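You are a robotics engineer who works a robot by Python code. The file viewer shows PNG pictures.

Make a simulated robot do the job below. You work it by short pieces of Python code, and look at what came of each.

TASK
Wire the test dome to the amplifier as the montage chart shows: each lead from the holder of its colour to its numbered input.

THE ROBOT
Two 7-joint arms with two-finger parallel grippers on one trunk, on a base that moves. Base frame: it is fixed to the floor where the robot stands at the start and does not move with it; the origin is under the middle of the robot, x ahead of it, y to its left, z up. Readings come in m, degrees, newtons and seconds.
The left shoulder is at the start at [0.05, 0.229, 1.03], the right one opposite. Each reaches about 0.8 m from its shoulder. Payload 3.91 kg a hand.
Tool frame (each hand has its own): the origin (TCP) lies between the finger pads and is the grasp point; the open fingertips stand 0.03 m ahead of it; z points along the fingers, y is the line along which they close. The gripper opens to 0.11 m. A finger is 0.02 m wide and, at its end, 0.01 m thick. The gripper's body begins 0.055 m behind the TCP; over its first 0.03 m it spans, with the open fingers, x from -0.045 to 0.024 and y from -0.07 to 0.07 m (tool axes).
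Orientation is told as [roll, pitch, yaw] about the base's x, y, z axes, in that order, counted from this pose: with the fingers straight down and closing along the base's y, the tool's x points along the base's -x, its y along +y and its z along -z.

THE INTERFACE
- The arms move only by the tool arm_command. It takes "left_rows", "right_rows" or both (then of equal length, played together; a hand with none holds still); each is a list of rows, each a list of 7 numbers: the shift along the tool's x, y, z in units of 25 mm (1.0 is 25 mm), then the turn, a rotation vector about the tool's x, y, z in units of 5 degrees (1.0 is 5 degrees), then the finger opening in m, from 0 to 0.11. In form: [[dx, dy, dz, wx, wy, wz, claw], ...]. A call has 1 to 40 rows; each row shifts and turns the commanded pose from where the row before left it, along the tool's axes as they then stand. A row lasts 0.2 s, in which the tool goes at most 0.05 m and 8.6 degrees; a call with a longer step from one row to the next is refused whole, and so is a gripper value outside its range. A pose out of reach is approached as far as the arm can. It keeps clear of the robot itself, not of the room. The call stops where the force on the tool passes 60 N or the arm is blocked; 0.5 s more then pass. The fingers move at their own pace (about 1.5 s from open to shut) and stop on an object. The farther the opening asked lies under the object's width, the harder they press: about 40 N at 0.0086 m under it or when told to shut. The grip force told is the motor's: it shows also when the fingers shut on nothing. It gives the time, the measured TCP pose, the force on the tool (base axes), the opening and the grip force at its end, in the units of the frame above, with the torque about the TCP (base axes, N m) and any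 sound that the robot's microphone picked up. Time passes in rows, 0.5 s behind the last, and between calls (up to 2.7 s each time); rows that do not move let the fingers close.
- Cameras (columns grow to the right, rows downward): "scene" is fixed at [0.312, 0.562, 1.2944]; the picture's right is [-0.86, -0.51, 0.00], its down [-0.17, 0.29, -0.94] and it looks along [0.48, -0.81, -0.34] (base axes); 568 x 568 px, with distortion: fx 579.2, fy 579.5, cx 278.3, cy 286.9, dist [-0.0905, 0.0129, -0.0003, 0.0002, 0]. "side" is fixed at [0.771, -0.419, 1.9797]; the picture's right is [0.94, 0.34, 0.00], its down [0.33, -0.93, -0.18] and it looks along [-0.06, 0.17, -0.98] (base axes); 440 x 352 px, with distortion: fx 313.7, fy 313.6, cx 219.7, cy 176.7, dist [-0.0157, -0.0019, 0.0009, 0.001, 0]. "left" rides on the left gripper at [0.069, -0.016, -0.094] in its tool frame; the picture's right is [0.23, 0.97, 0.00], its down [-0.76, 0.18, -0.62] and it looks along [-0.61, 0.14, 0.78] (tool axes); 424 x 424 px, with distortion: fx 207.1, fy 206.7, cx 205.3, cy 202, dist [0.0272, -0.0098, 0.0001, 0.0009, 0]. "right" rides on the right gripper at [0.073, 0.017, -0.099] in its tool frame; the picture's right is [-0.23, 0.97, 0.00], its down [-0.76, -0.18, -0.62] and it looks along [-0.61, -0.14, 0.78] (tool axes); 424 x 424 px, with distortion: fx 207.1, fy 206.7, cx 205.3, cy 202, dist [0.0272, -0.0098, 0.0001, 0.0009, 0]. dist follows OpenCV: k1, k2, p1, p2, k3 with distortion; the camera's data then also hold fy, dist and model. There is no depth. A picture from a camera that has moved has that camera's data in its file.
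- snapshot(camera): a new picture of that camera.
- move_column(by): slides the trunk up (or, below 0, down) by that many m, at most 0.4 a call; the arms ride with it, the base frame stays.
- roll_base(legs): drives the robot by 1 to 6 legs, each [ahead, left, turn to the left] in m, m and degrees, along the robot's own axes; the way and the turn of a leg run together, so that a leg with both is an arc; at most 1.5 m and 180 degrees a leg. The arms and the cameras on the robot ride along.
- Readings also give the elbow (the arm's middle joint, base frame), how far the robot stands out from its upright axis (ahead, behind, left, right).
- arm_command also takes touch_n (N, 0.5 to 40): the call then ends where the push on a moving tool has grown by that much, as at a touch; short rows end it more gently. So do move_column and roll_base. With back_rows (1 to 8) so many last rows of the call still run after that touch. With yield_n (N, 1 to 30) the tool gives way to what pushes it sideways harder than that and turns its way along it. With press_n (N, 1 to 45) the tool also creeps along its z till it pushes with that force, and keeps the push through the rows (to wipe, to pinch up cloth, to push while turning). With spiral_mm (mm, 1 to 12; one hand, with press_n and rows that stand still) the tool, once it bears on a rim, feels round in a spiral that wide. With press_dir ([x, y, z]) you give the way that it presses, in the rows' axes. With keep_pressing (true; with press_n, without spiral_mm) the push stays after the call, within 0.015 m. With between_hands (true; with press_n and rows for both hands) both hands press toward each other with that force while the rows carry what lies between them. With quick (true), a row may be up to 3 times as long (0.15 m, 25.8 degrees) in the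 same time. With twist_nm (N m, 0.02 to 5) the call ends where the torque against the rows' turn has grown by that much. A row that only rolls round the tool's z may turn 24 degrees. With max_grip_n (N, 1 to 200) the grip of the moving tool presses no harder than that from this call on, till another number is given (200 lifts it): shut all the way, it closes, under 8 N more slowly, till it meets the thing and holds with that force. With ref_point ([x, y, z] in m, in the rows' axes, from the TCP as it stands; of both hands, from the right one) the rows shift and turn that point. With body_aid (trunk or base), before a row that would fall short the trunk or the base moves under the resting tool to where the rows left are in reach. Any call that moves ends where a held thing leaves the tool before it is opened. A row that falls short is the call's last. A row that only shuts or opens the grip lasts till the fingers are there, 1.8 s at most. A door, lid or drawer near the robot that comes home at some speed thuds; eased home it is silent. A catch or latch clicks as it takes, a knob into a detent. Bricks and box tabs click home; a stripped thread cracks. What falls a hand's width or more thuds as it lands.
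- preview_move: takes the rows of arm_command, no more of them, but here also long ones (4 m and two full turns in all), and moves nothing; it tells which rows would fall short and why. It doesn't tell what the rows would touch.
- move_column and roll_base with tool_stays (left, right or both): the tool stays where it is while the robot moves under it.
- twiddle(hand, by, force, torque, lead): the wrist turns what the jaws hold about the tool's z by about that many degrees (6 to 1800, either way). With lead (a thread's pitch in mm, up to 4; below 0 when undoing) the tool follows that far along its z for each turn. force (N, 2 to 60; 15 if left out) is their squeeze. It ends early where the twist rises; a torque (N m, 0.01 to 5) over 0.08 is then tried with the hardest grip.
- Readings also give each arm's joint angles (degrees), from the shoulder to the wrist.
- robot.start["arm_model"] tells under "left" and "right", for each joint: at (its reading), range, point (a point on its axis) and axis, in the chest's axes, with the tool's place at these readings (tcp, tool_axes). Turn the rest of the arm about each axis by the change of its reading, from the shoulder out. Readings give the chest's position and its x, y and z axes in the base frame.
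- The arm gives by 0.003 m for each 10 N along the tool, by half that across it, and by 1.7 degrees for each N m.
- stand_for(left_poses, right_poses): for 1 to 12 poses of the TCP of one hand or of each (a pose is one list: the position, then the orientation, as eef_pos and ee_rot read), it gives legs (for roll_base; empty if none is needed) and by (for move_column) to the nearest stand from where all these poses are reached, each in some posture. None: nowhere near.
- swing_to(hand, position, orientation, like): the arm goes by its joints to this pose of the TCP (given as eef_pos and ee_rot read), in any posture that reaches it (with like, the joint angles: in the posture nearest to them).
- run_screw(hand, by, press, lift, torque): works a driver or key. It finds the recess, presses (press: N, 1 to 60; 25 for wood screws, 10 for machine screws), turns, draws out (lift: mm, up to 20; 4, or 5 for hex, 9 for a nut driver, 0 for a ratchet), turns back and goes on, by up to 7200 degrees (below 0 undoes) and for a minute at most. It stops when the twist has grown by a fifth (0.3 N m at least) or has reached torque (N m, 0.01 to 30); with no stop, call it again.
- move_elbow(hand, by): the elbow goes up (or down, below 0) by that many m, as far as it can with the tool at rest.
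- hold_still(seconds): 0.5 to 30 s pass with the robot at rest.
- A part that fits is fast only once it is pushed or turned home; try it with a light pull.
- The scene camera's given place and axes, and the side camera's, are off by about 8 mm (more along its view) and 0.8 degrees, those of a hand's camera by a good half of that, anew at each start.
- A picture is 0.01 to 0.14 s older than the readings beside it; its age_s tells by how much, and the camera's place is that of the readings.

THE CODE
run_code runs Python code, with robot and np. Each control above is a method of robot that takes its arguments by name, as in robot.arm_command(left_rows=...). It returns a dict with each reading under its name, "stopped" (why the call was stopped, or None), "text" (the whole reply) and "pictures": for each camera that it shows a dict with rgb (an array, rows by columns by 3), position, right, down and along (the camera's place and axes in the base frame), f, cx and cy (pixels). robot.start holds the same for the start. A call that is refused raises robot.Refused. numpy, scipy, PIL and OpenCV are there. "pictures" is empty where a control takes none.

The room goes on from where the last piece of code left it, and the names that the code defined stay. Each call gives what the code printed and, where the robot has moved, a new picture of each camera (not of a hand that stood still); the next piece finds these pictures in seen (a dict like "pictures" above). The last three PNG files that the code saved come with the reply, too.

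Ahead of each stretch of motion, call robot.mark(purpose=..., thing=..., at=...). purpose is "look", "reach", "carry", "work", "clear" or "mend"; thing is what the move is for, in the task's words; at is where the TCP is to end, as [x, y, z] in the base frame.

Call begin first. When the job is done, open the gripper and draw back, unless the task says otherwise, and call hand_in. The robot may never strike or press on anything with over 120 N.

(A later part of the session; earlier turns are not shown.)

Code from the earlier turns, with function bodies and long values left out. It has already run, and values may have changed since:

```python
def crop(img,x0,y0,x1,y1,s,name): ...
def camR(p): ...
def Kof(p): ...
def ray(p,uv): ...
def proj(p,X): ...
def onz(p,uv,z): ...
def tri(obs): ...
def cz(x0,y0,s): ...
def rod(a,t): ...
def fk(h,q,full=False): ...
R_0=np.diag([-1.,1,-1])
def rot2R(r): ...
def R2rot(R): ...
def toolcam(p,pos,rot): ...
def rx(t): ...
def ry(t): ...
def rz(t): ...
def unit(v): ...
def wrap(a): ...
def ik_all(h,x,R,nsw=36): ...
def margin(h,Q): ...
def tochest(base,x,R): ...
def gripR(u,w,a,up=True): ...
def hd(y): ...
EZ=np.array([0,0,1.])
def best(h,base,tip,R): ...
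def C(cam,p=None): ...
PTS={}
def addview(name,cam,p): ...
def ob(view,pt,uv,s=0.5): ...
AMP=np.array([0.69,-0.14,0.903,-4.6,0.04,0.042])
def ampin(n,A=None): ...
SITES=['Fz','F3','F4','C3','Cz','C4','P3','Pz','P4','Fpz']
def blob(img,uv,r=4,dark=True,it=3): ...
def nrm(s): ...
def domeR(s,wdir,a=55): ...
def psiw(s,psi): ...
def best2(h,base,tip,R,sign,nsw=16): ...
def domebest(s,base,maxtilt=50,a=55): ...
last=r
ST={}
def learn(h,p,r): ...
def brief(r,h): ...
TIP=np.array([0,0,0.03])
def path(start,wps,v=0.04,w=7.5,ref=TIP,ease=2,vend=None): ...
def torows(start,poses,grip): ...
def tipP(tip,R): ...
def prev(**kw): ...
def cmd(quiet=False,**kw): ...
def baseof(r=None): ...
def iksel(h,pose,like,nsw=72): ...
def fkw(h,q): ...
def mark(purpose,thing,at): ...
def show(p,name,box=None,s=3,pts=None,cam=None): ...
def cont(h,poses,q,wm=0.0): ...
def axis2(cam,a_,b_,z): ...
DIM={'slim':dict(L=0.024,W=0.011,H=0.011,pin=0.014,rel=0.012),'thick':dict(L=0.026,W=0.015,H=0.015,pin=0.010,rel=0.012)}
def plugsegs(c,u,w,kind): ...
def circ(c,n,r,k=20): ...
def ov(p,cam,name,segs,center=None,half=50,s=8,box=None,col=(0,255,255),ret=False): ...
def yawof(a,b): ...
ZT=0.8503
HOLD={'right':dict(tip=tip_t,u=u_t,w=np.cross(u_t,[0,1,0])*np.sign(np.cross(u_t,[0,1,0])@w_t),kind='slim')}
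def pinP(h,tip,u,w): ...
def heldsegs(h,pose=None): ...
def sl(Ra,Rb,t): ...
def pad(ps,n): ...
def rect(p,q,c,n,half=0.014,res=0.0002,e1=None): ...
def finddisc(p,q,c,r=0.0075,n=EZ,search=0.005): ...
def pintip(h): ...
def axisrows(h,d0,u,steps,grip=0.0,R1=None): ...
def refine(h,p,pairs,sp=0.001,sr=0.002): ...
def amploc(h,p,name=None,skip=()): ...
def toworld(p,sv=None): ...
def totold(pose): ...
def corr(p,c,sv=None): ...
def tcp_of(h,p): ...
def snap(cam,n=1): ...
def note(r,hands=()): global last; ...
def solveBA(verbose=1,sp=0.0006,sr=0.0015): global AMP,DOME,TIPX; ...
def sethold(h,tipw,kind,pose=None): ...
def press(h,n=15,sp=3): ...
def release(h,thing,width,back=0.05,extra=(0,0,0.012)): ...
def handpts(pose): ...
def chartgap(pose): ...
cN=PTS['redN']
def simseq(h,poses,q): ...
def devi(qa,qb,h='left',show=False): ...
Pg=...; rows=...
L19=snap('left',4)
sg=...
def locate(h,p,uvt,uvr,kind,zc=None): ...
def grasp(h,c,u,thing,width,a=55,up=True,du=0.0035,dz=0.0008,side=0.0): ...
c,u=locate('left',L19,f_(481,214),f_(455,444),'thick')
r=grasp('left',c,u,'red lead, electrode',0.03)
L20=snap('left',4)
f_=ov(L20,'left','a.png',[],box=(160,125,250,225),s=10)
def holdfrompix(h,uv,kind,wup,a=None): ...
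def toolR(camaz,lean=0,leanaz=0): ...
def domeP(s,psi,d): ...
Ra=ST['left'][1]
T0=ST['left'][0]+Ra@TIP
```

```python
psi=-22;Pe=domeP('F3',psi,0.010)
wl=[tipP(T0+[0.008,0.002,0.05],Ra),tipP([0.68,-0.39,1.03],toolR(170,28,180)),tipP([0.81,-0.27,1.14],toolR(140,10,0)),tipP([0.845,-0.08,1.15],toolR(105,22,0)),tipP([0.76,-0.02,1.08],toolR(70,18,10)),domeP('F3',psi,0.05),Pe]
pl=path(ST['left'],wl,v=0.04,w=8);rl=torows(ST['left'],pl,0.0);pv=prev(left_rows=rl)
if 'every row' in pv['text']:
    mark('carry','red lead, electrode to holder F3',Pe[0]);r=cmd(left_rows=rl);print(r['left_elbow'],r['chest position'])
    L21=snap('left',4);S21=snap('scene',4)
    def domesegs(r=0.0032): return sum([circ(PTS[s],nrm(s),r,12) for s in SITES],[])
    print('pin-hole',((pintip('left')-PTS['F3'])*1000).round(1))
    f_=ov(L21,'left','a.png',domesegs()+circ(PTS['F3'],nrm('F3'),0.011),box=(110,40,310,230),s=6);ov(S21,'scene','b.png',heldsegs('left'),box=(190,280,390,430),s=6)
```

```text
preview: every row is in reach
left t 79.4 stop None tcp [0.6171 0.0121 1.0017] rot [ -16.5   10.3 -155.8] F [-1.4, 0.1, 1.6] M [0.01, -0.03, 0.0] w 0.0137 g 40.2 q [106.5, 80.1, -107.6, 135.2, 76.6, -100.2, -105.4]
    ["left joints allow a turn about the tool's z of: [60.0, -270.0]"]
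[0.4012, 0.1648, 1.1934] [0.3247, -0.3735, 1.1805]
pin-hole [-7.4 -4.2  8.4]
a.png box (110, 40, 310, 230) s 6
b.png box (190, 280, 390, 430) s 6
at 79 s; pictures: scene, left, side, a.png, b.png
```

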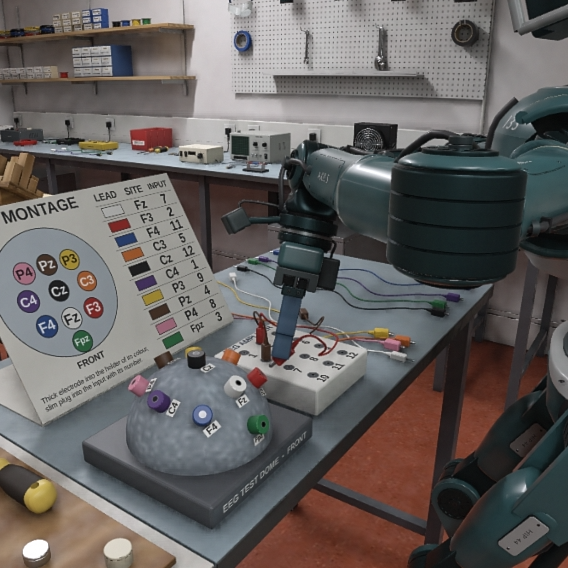

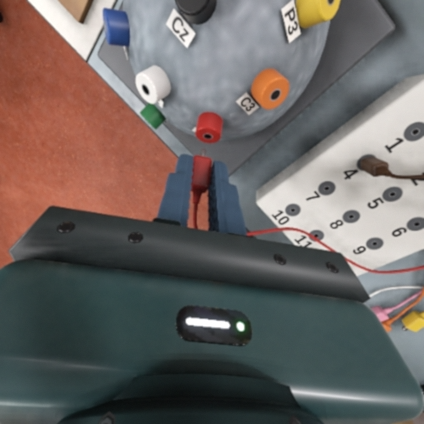

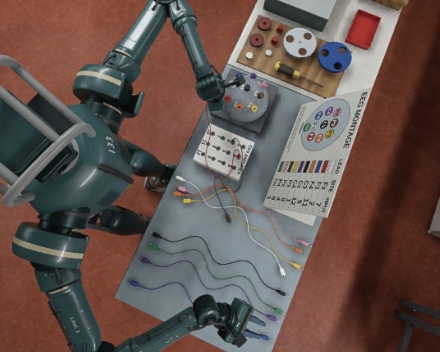

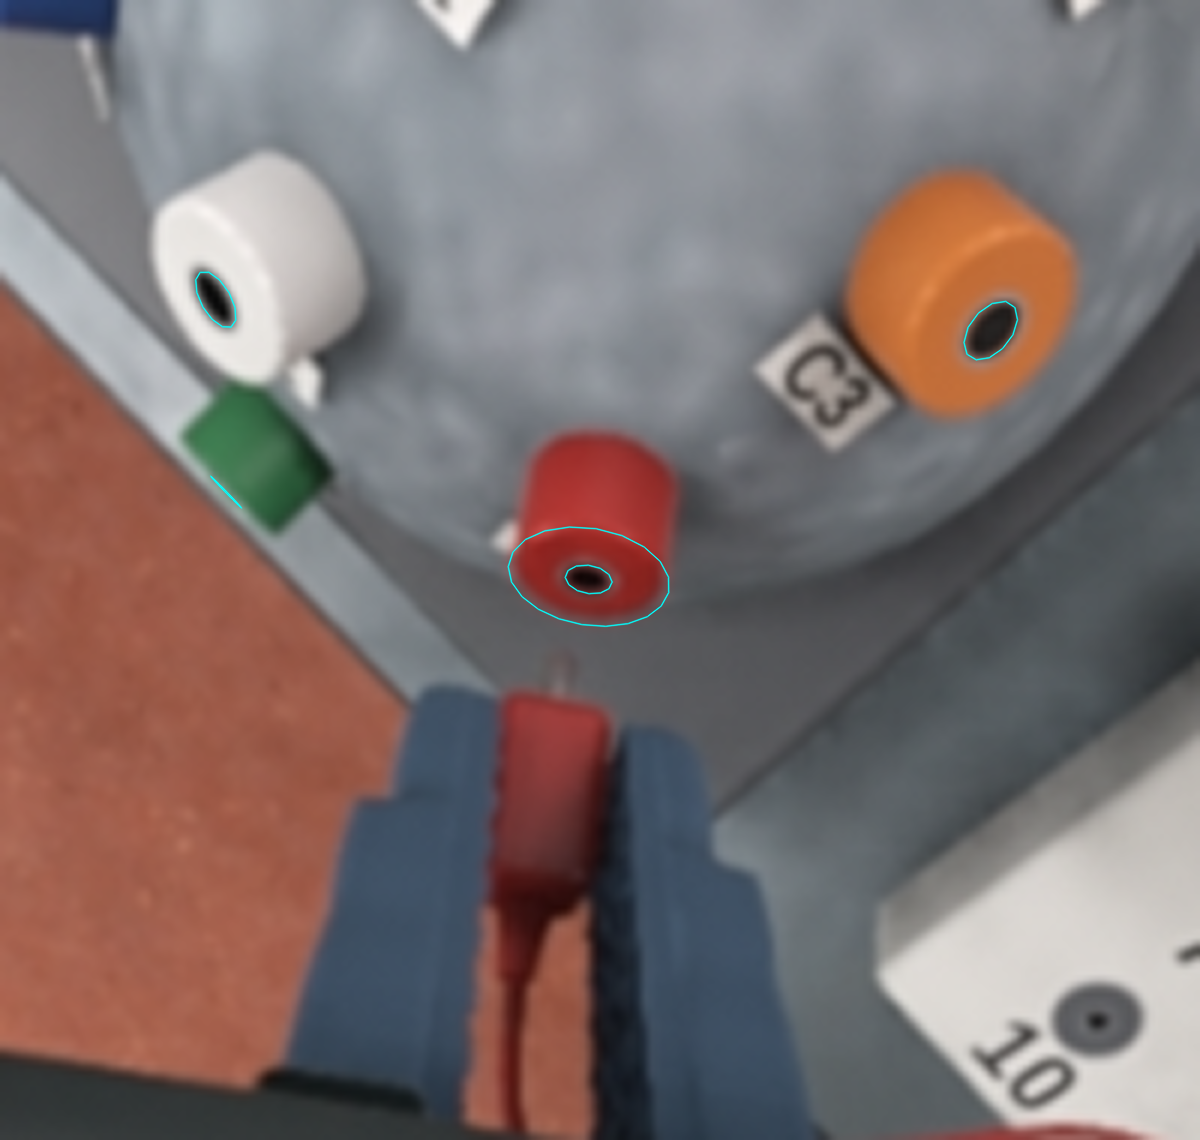

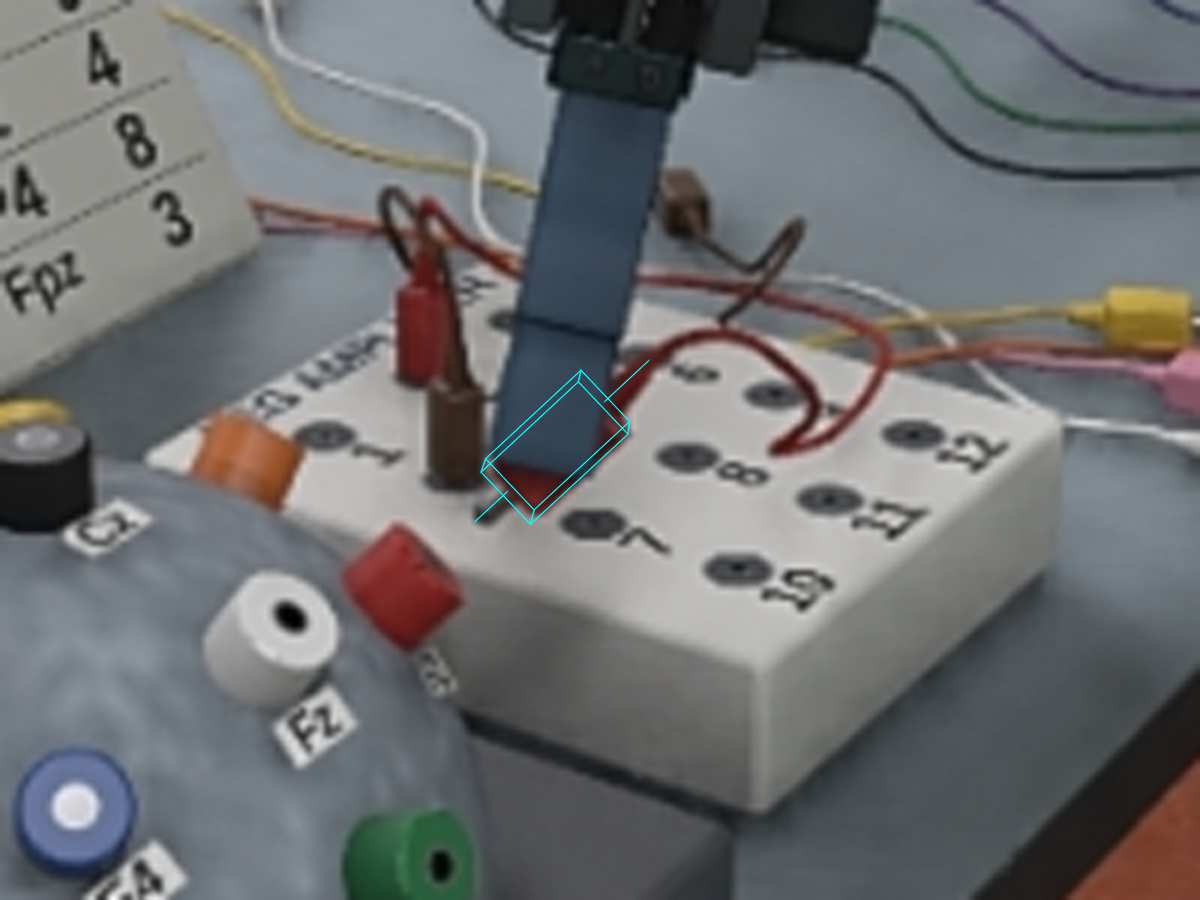

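```python
D21=snap('side',10);S21=snap('scene',6);L21=snap('left',6)
show(D21,'a.png',(160,110,320,290),7);show(S21,'b.png',(215,270,425,390),7);show(L21,'c.png',(240,110,424,350),5)
```

```text
at 79 s; pictures: a.png, b.png, c.png
```

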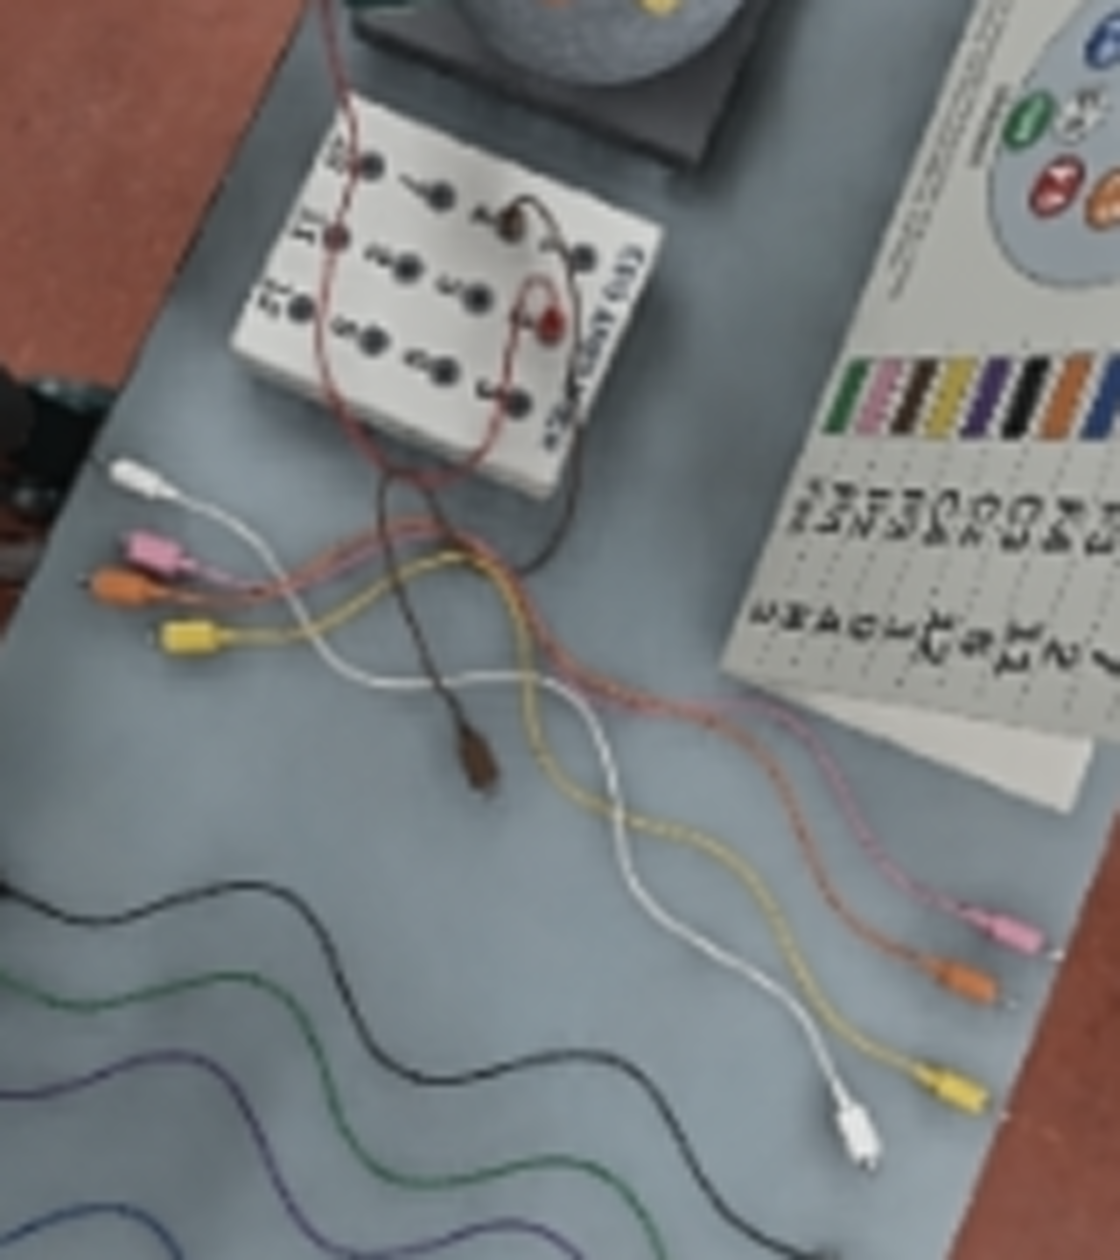

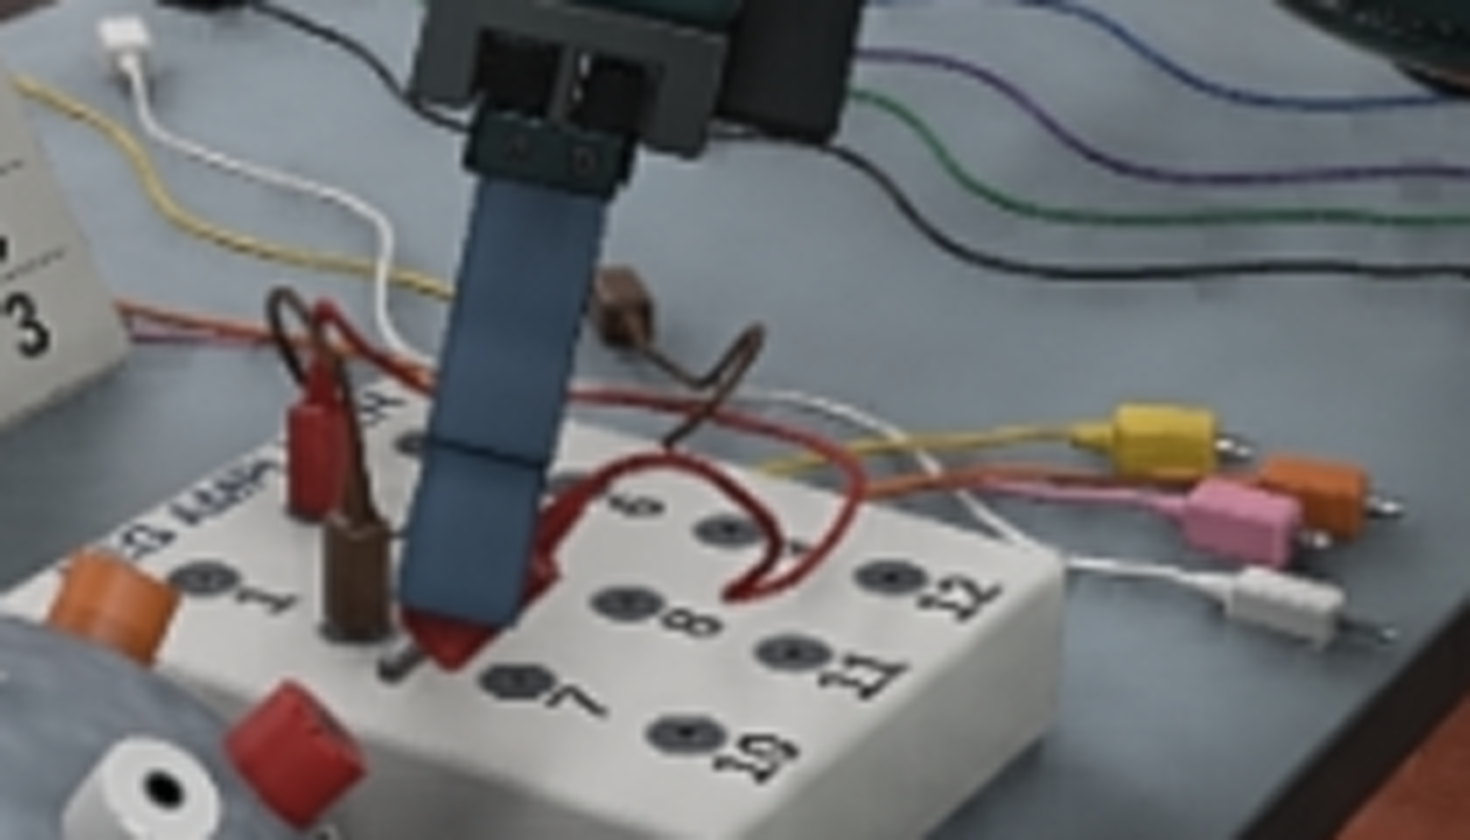

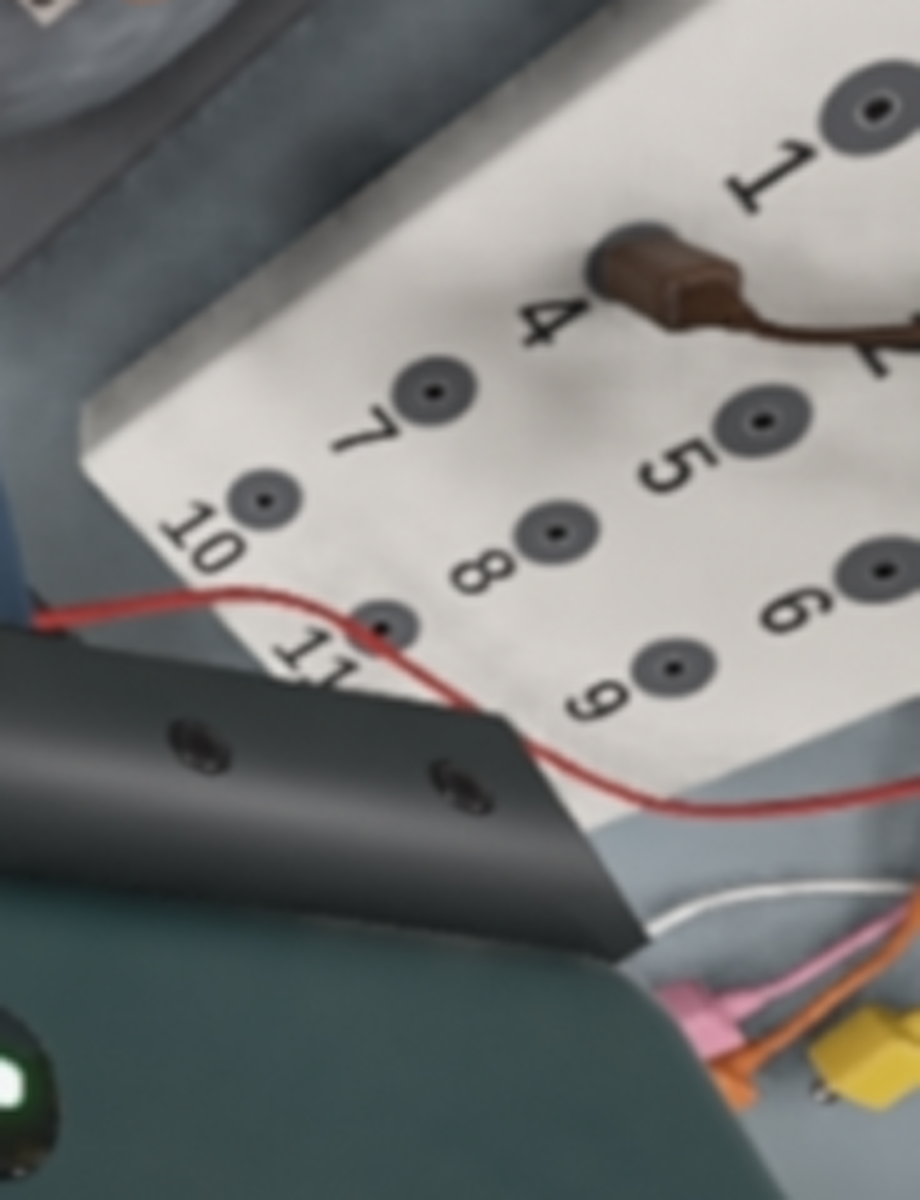

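```python
sA=cz(215,270,7);dA=cz(160,110,7);cs=C('scene');cd=C('side')
for nm,a_,b_ in [('brownT',(622,308),(478,762)),('brown relief',(640,350),(462,722)),('apex',(760,327),(395,478)),('yelN',(1165,440),(188,637)),('oraN',(1310,497),(120,587)),('pinkN',(1240,522),(153,552)),('whiteN',(1285,605),(135,476)),('whiteF',(125,38),(857,1130)),('red low',(728,598),(338,215))]:
    print(nm,*tri([(cs,sA(*a_)),(cd,dA(*b_))]))
for nm,b_,z in [('tip',(488,797),.007),('rel',(461,722),.007),('cross',(490,568),.003),('redbight',(430,485),.06),('redfar',(500,420),.06),('rednear',(335,410),.06)]: print(nm,onz(cd,dA(*b_),ZT+z))
```

```text
brownT [ 0.7823 -0.351   0.8573] [0.0005, 0.0005]
brown relief [ 0.7679 -0.3344  0.8542] [0.0004, 0.0004]
apex [ 0.6922 -0.2386  0.9123] [0.0048, 0.0048]
yelN [ 0.6218 -0.3415  0.8586] [0.0003, 0.0003]
oraN [ 0.5795 -0.3292  0.8578] [0.0003, 0.0003]
pinkN [ 0.5891 -0.3064  0.8582] [0.0004, 0.0004]
whiteN [ 0.5657 -0.2722  0.8569] [0.0004, 0.0004]
whiteF [ 1.0182 -0.4572  0.8627] [0.0003, 0.0003]
red low [ 0.6278 -0.1163  0.9109] [0.0056, 0.0056]
tip [ 0.7935 -0.3656  0.8573]
rel [ 0.7678 -0.3346  0.8573]
cross [ 0.7552 -0.2543  0.8533]
redbight [ 0.7139 -0.2336  0.9103]
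redfar [ 0.7355 -0.1907  0.9103]
rednear [ 0.6565 -0.214   0.9103]
at 79 s; pictures: none, as the robot has not moved
```

```python
ST['right']=tcp_of('right',snap('right'))
cb=np.array([0.7815,-0.351,ZT+0.007]);ub=hd(-50)
Rv=gripR(ub,EZ,0);Ra=ST['right'][1]
Pg=tipP(cb+[0,0,0.045],Rv)
ps=path(ST['right'],[tipP([0.88,-0.48,0.98],sl(Ra,Rv,0.6)),tipP([0.795,-0.37,0.94],Rv),Pg],v=0.04)
Rv2=gripR(hd(78),EZ,0)
ps2=path(Pg,[tipP(cb+[0,0,0.0],Rv),tipP([0.775,-0.31,0.93],gripR(hd(-30),EZ,0)),tipP([0.735,-0.225,0.98],gripR(hd(30),EZ,0)),tipP([0.69,-0.15,0.94],Rv2),tipP([0.686,-0.14,0.90],Rv2)],v=0.06,w=14,ease=0)
pv=prev(right_rows=torows(ST['right'],ps+ps2,0.03));print(len(ps),len(ps2))
if 'every row' in pv['text']:
    mark('mend','brown lead, electrode hooked by red',Pg[0]);r=cmd(right_rows=torows(ST['right'],ps,0.032))
    R22=snap('right',4);f_=ov(R22,'right','a.png',plugsegs(cb,ub,EZ,'thick'),box=(100,0,320,200),s=5)
```

```text
preview: every row is in reach
13 11
right t 82.5 stop None tcp [ 0.7801 -0.3511  0.9305] rot [  0.1   0.3 129.9] F [0.4, 0.1, 0.3] M [-0.02, -0.04, 0.0] w 0.0318 g 0.1 q [69.7, 14.5, -74.8, 88.8, 69.8, -99.1, -55.1]
    ["right joints allow a turn about the tool's z of: [230.0, -120.0]"]
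a.png box (100, 0, 320, 200) s 5
at 82 s; pictures: scene, right, side, a.png
```

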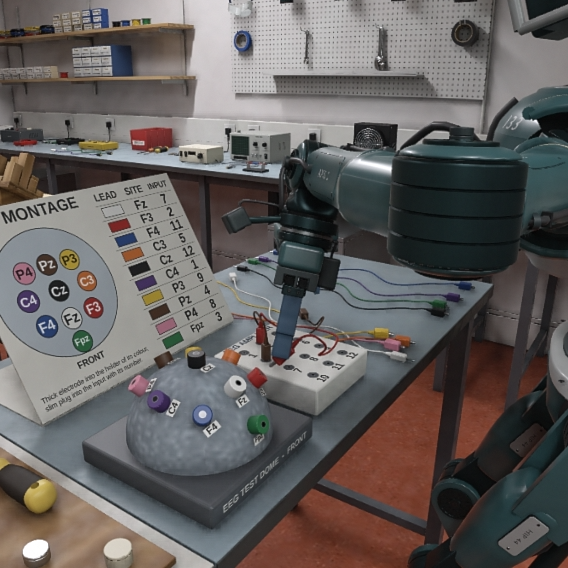

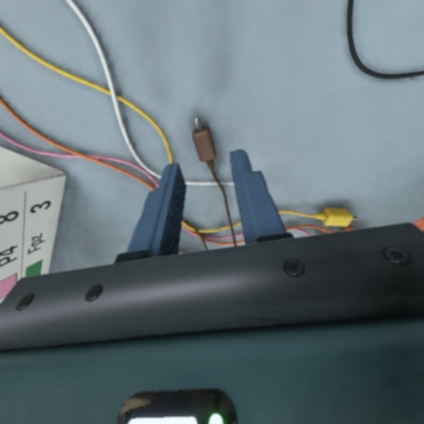

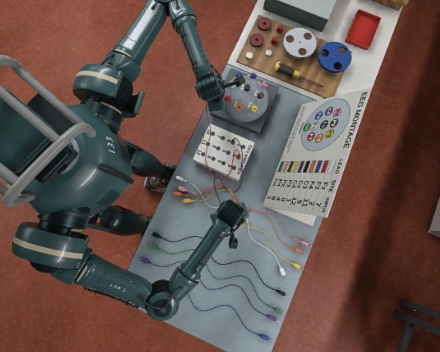

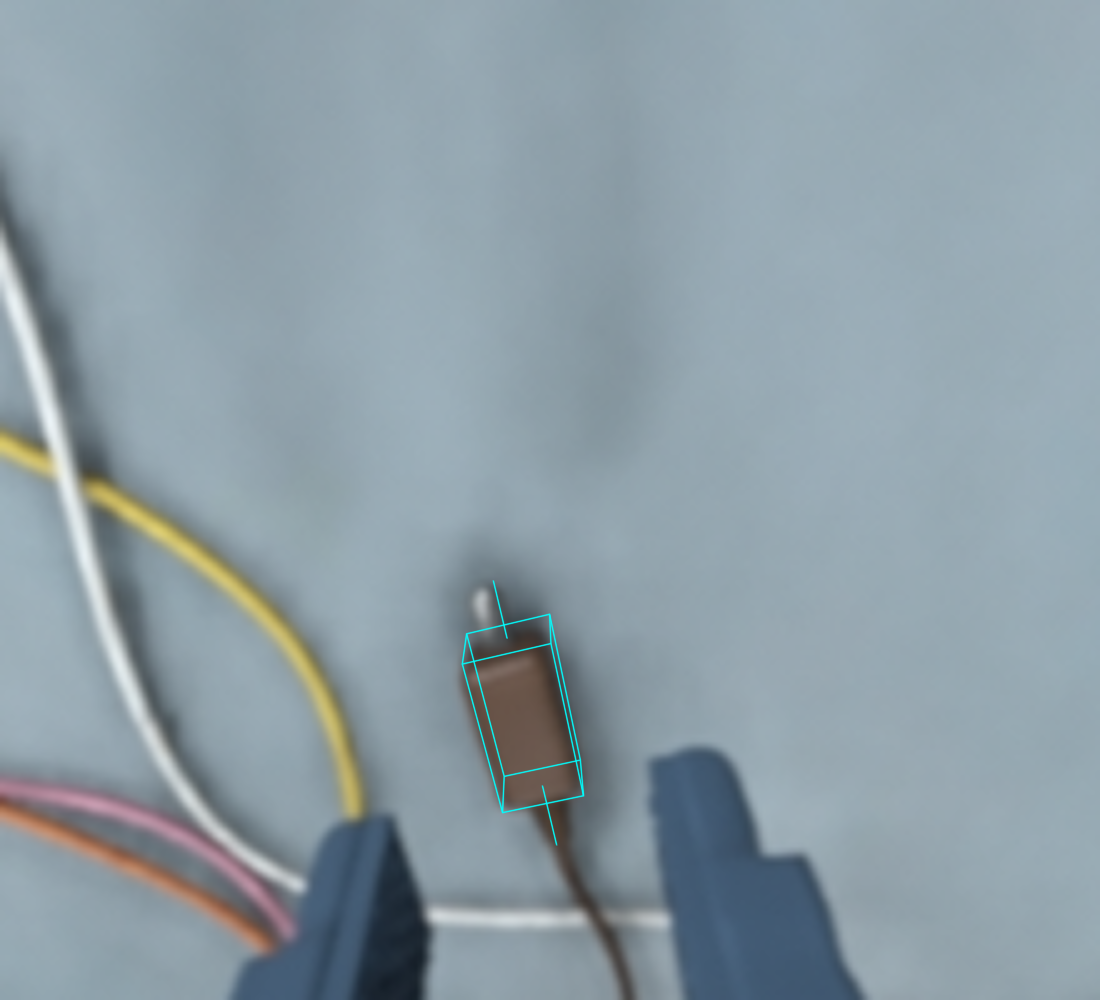

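```python
c,u=locate('right',R22,f_(481,590),f_(562,852),'thick')
R=gripR(u,EZ,0);T=c.copy();T[2]=ZT+0.0025
ps=path(ST['right'],[tipP(T+[0,0,0.008],R)],v=0.016,ease=1)+[tipP(T+[0,0,0.003],R),tipP(T,R)]
mark('mend','brown lead, electrode hooked by red',ps[-1][0]);r=cmd(right_rows=torows(ST['right'],ps,0.032)+[[0,0,0,0,0,0,0.0]]*2)
x,R=ST['right'];T0=x+R@TIP;print((T0-T)*1000)
if 0.012<r['right_width']<0.016:
    Te=np.array([0.687,-0.143,AMP[2]+(T0[2]-ZT)+0.001])
    ps=path(ST['right'],[tipP(T0+[-0.003,0.006,0.03],R),tipP([0.772,-0.30,0.935],gripR(hd(-25),EZ,0)),tipP([0.733,-0.225,0.975],gripR(hd(30),EZ,0)),tipP([0.693,-0.155,0.945],Rv2),tipP(Te+[0,0,0.012],Rv2)],v=0.03,w=8)
    rows=torows(ST['right'],ps,0.0);pv=prev(right_rows=rows)
    if 'every row' in pv['text']:
        mark('mend','brown lead, electrode back through the red loop',ps[-1][0]);r=cmd(right_rows=rows)
        S23=snap('scene',4);L23=snap('left',4);R23=snap('right',4)
        show(S23,'a.png',(215,270,425,390),7);show(L23,'b.png',(240,110,424,350),4);show(R23,'c.png',(40,20,400,290),3)
```

```text
centre [ 0.7812 -0.3494  0.8573] yaw -46.6 length 47.8 of 47.0
right t 84.8 stop None tcp [ 0.7814 -0.3499  0.882 ] rot [  0.   -0.3 133.6] F [-0.2, 0.1, -1.1] M [-0.01, -0.01, 0.01] w 0.0138 g 40.6 q [65.9, 14.1, -77.6, 85.6, 66.5, -93.8, -60.7]
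    ["right joints allow a turn about the tool's z of: [250.0, -110.0]"]
[ 0.0188 -0.3323 -0.7498]
preview: every row is in reach
right t 89.3 stop None tcp [ 0.6864 -0.1428  0.9422] rot [   0.2   -0.1 -102.1] F [0.2, -0.5, 0.2] M [0.01, -0.01, -0.03] w 0.0139 g 40.0 q [78.2, -22.0, -85.6, 61.6, 76.1, -92.5, -170.2]
    ["right joints allow a turn about the tool's z of: [340.0, 0.0]"]
at 89 s; pictures: scene, right, side, a.png, b.png, c.png
```

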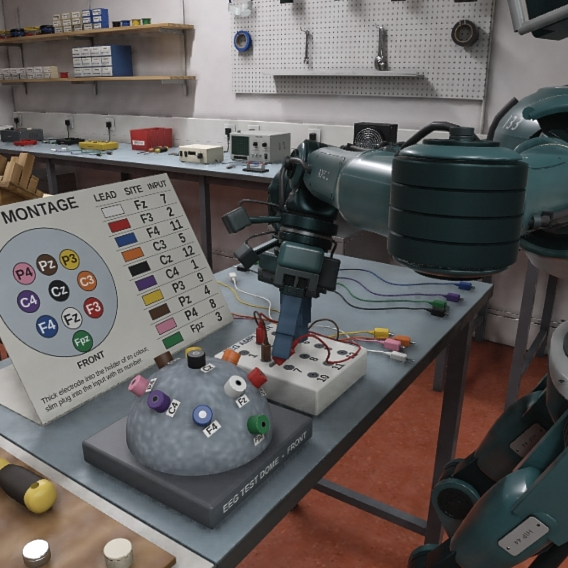

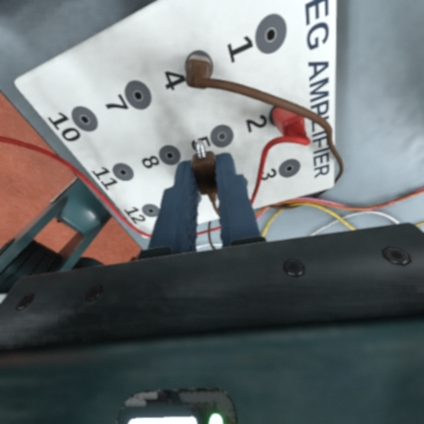

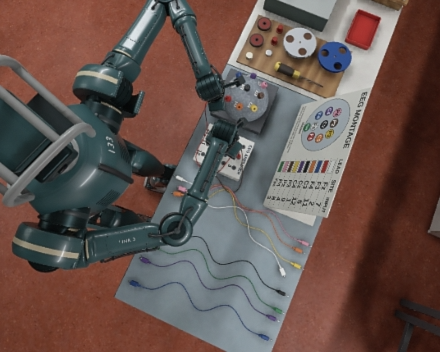

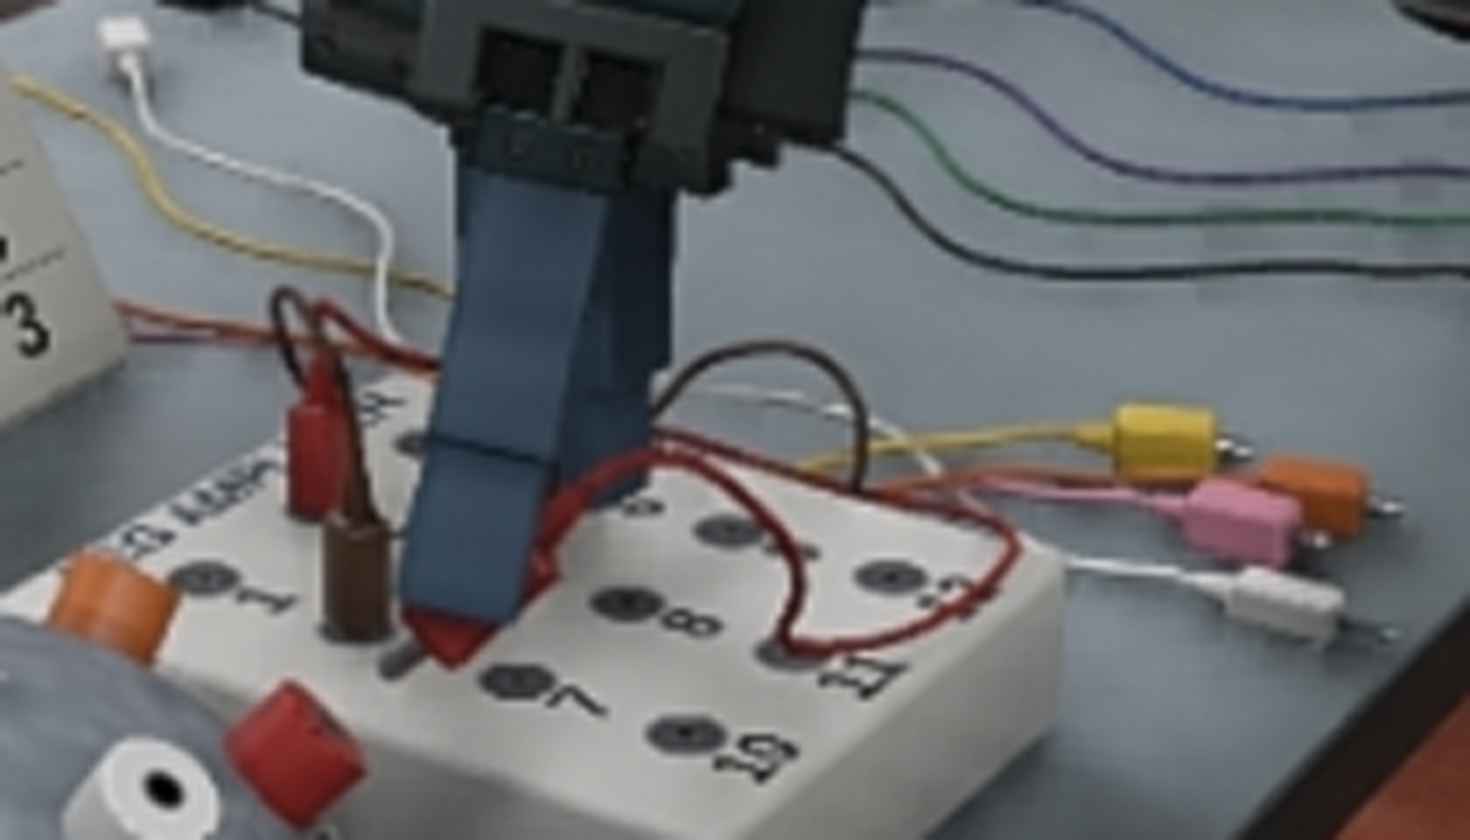

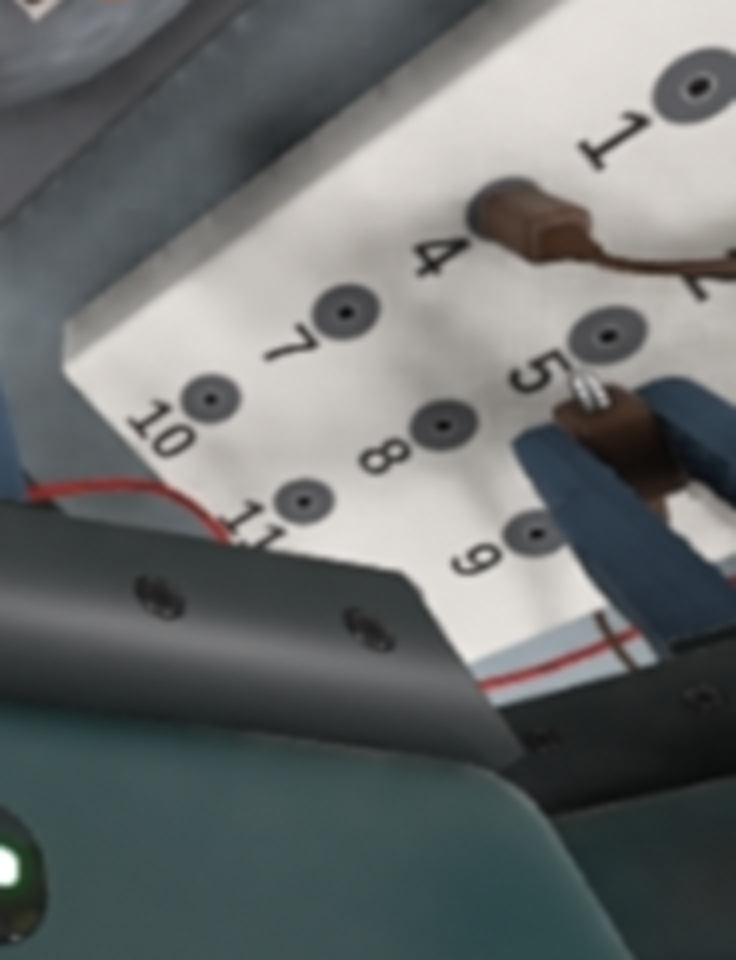

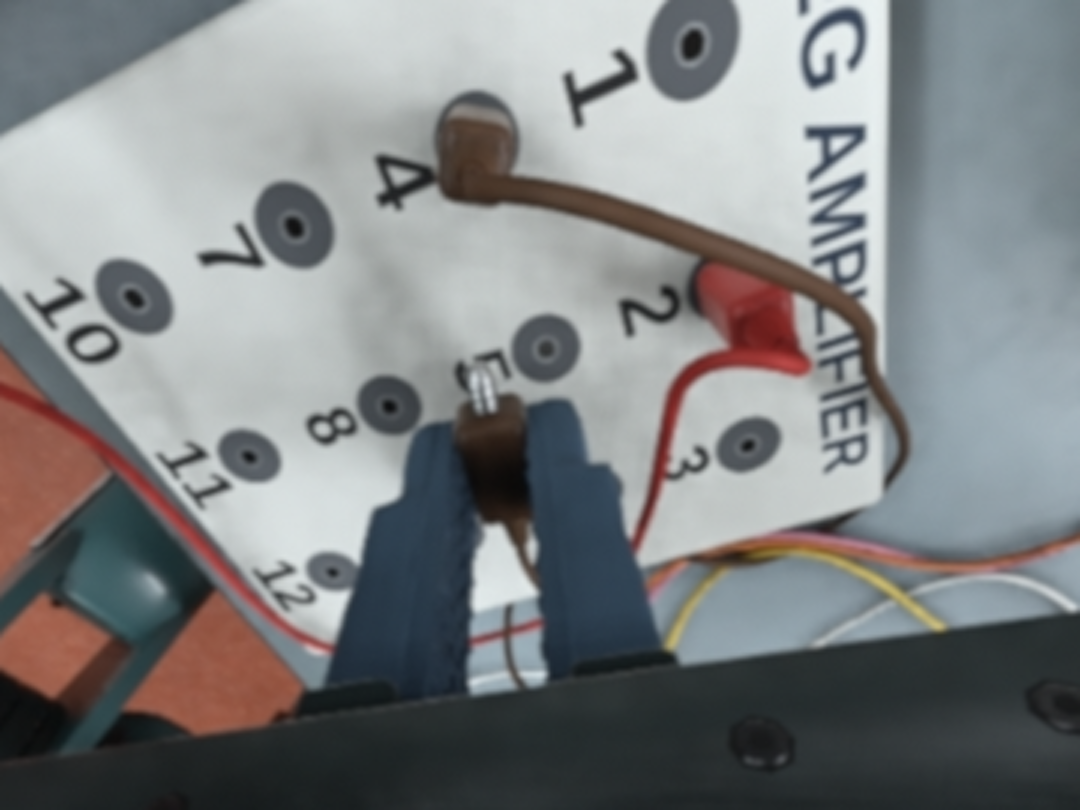

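```python
x,R=ST['right']
for tl,az,ty in [(12,72,-0.108),(10,70,-0.115),(15,65,-0.108)]:
    Rt=gripR(hd(az),EZ,tl);Te=np.array([0.683,ty,AMP[2]+0.0055])
    ps=path(ST['right'],[tipP(Te+[0,-0.004,0.008],Rt),tipP(Te,Rt)],v=0.012,w=5,ease=1)
    ps3=path(ps[-1],[tipP(Te+[0,-0.004,0.05],Rt),tipP([0.70,-0.2,1.03],gripR(hd(az-15),EZ,20)),tipP([0.76,-0.45,1.05],gripR(hd(30),EZ,35)),tipP([0.80,-0.58,1.05],gripR(hd(15),EZ,40))],v=0.045,w=8,ease=1)
    pv=prev(right_rows=torows(ST['right'],ps+ps3,0.0))
    if 'every row' in pv['text']: break
print(tl,az,ty)
if 'every row' in pv['text']:
    mark('mend','brown lead, electrode laid inside the red loop',ps[-1][0]);r=cmd(right_rows=torows(ST['right'],ps,0.0))
    S24=snap('scene',3);R24=snap('right',3);show(S24,'a.png',(215,270,425,390),6);show(R24,'c.png',(40,20,400,290),3)
```

```text
preview: every row is in reach
12 72 -0.108
right t 90.6 stop None tcp [ 0.6824 -0.1126  0.9285] rot [  -0.3   12.2 -108.1] F [0.8, -1.2, 3.8] M [-0.12, -0.04, 0.0] w 0.0139 g 39.9 q [74.4, -19.8, -85.7, 67.2, 69.1, -81.4, -160.9]
    ["right joints allow a turn about the tool's z of: [160.0, -10.0]"]
at 91 s; pictures: scene, right, side, a.png, c.png
```

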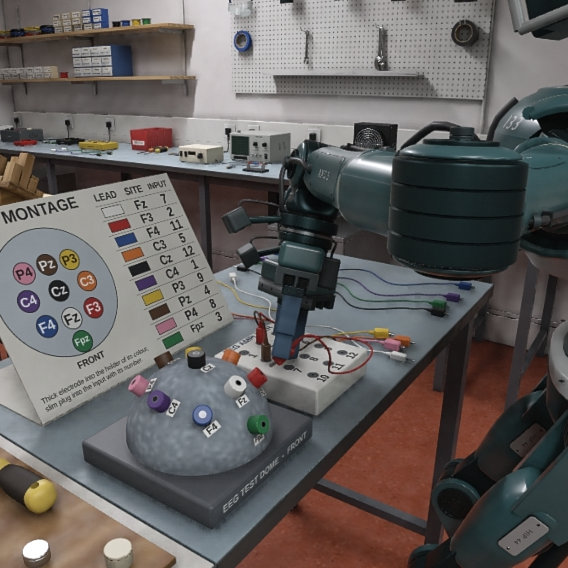

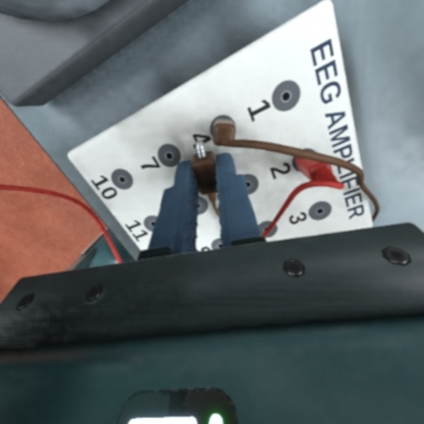

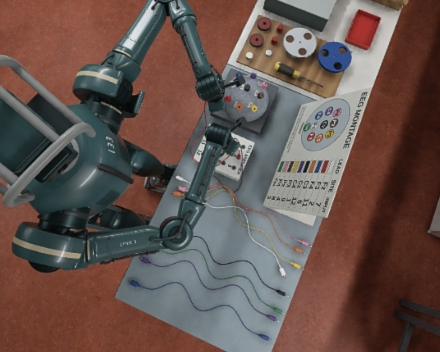

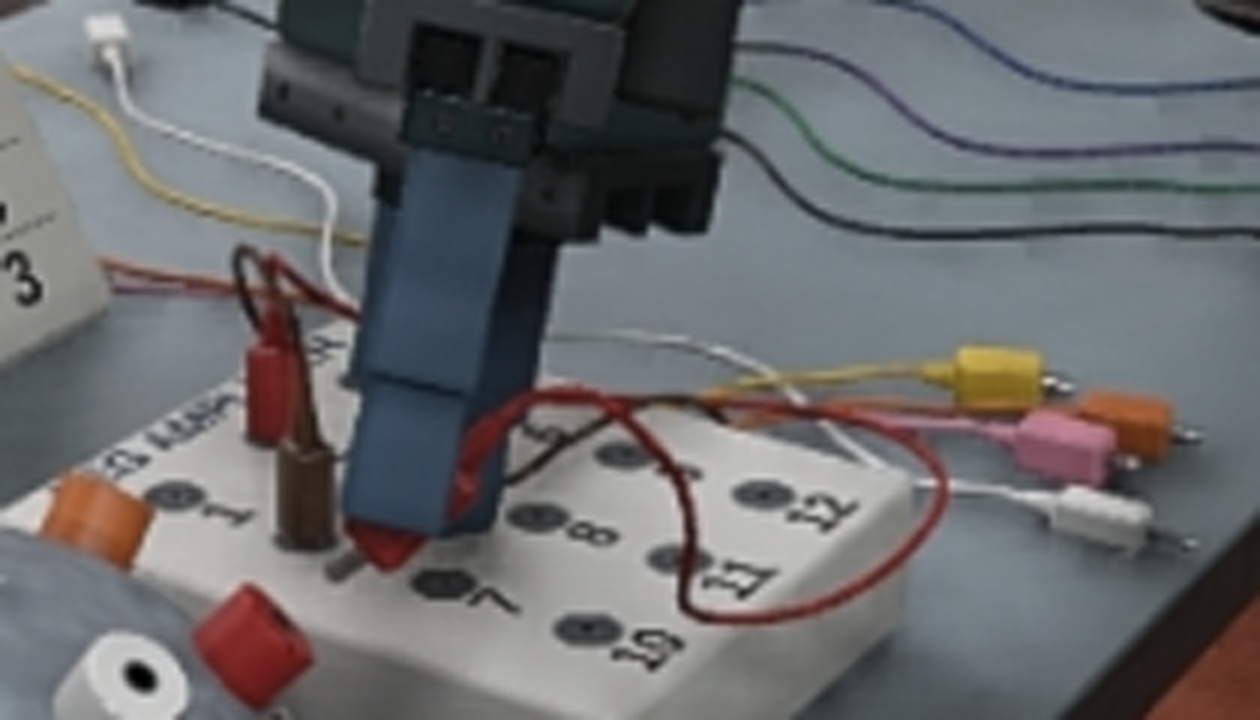

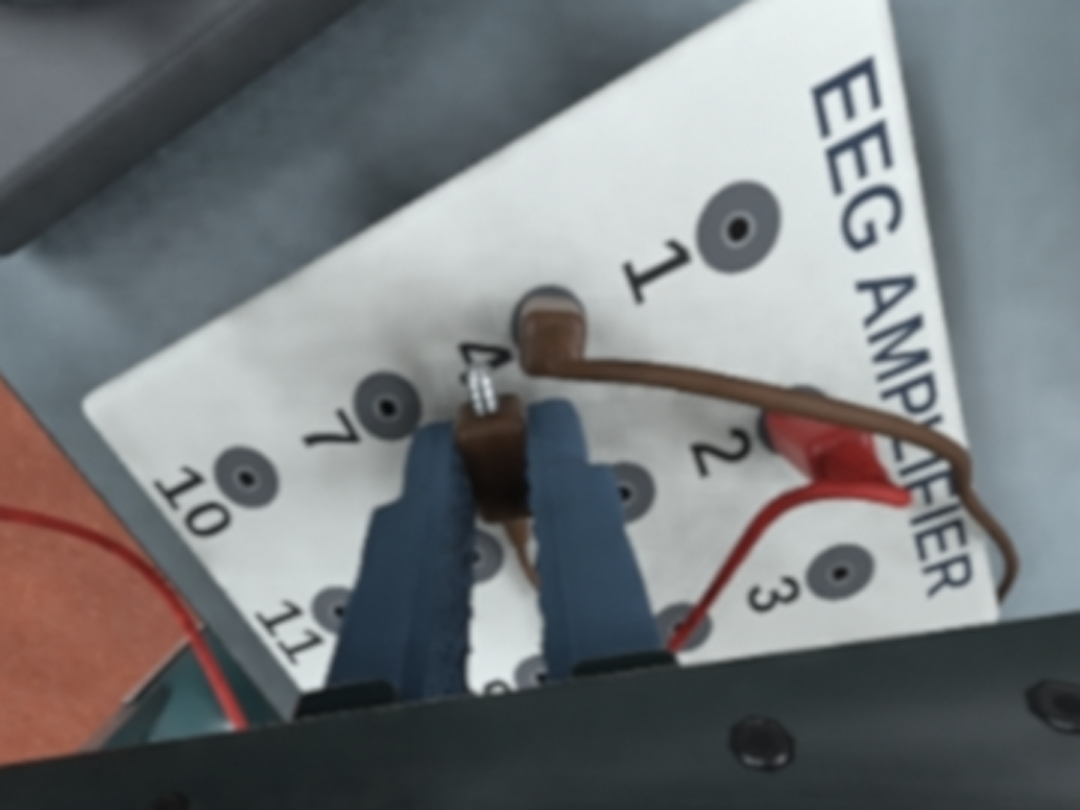

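```python
x,R=ST['right'];T0=x+R@TIP
ps3=path(ST['right'],[tipP(T0+[0,-0.004,0.05],R),tipP([0.70,-0.2,1.03],gripR(hd(57),EZ,20)),tipP([0.78,-0.42,1.03],gripR(hd(35),EZ,30)),tipP([0.84,-0.55,1.02],gripR(hd(20),EZ,35))],v=0.045,w=8,ease=1)
rows=[[0,0,0,0,0,0,0.022]]+torows(ST['right'],ps3,[0.022]*3+[0.03]*(len(ps3)-3));pv=prev(right_rows=rows)
mark('clear','brown lead, electrode',ps3[-1][0]);r=cmd(right_rows=rows)
S25=snap('scene',4);L25=snap('left',4);D25=snap('side',8)
show(S25,'a.png',(215,270,425,390),7);show(L25,'b.png',(240,110,424,350),4);show(D25,'c.png',(160,110,300,240),7)
```

```text
preview: every row is in reach
right t 94.3 stop None tcp [ 0.8269 -0.5565  1.0464] rot [   0.2   35.  -159.9] F [0.4, -0.1, 0.0] M [0.01, 0.0, -0.01] w 0.0301 g 0.1 q [71.2, 60.7, -62.9, 121.5, 63.9, -77.8, -137.2]
    ["right joints allow a turn about the tool's z of: [340.0, -40.0]"]
at 94 s; pictures: scene, right, side, a.png, b.png, c.png
```

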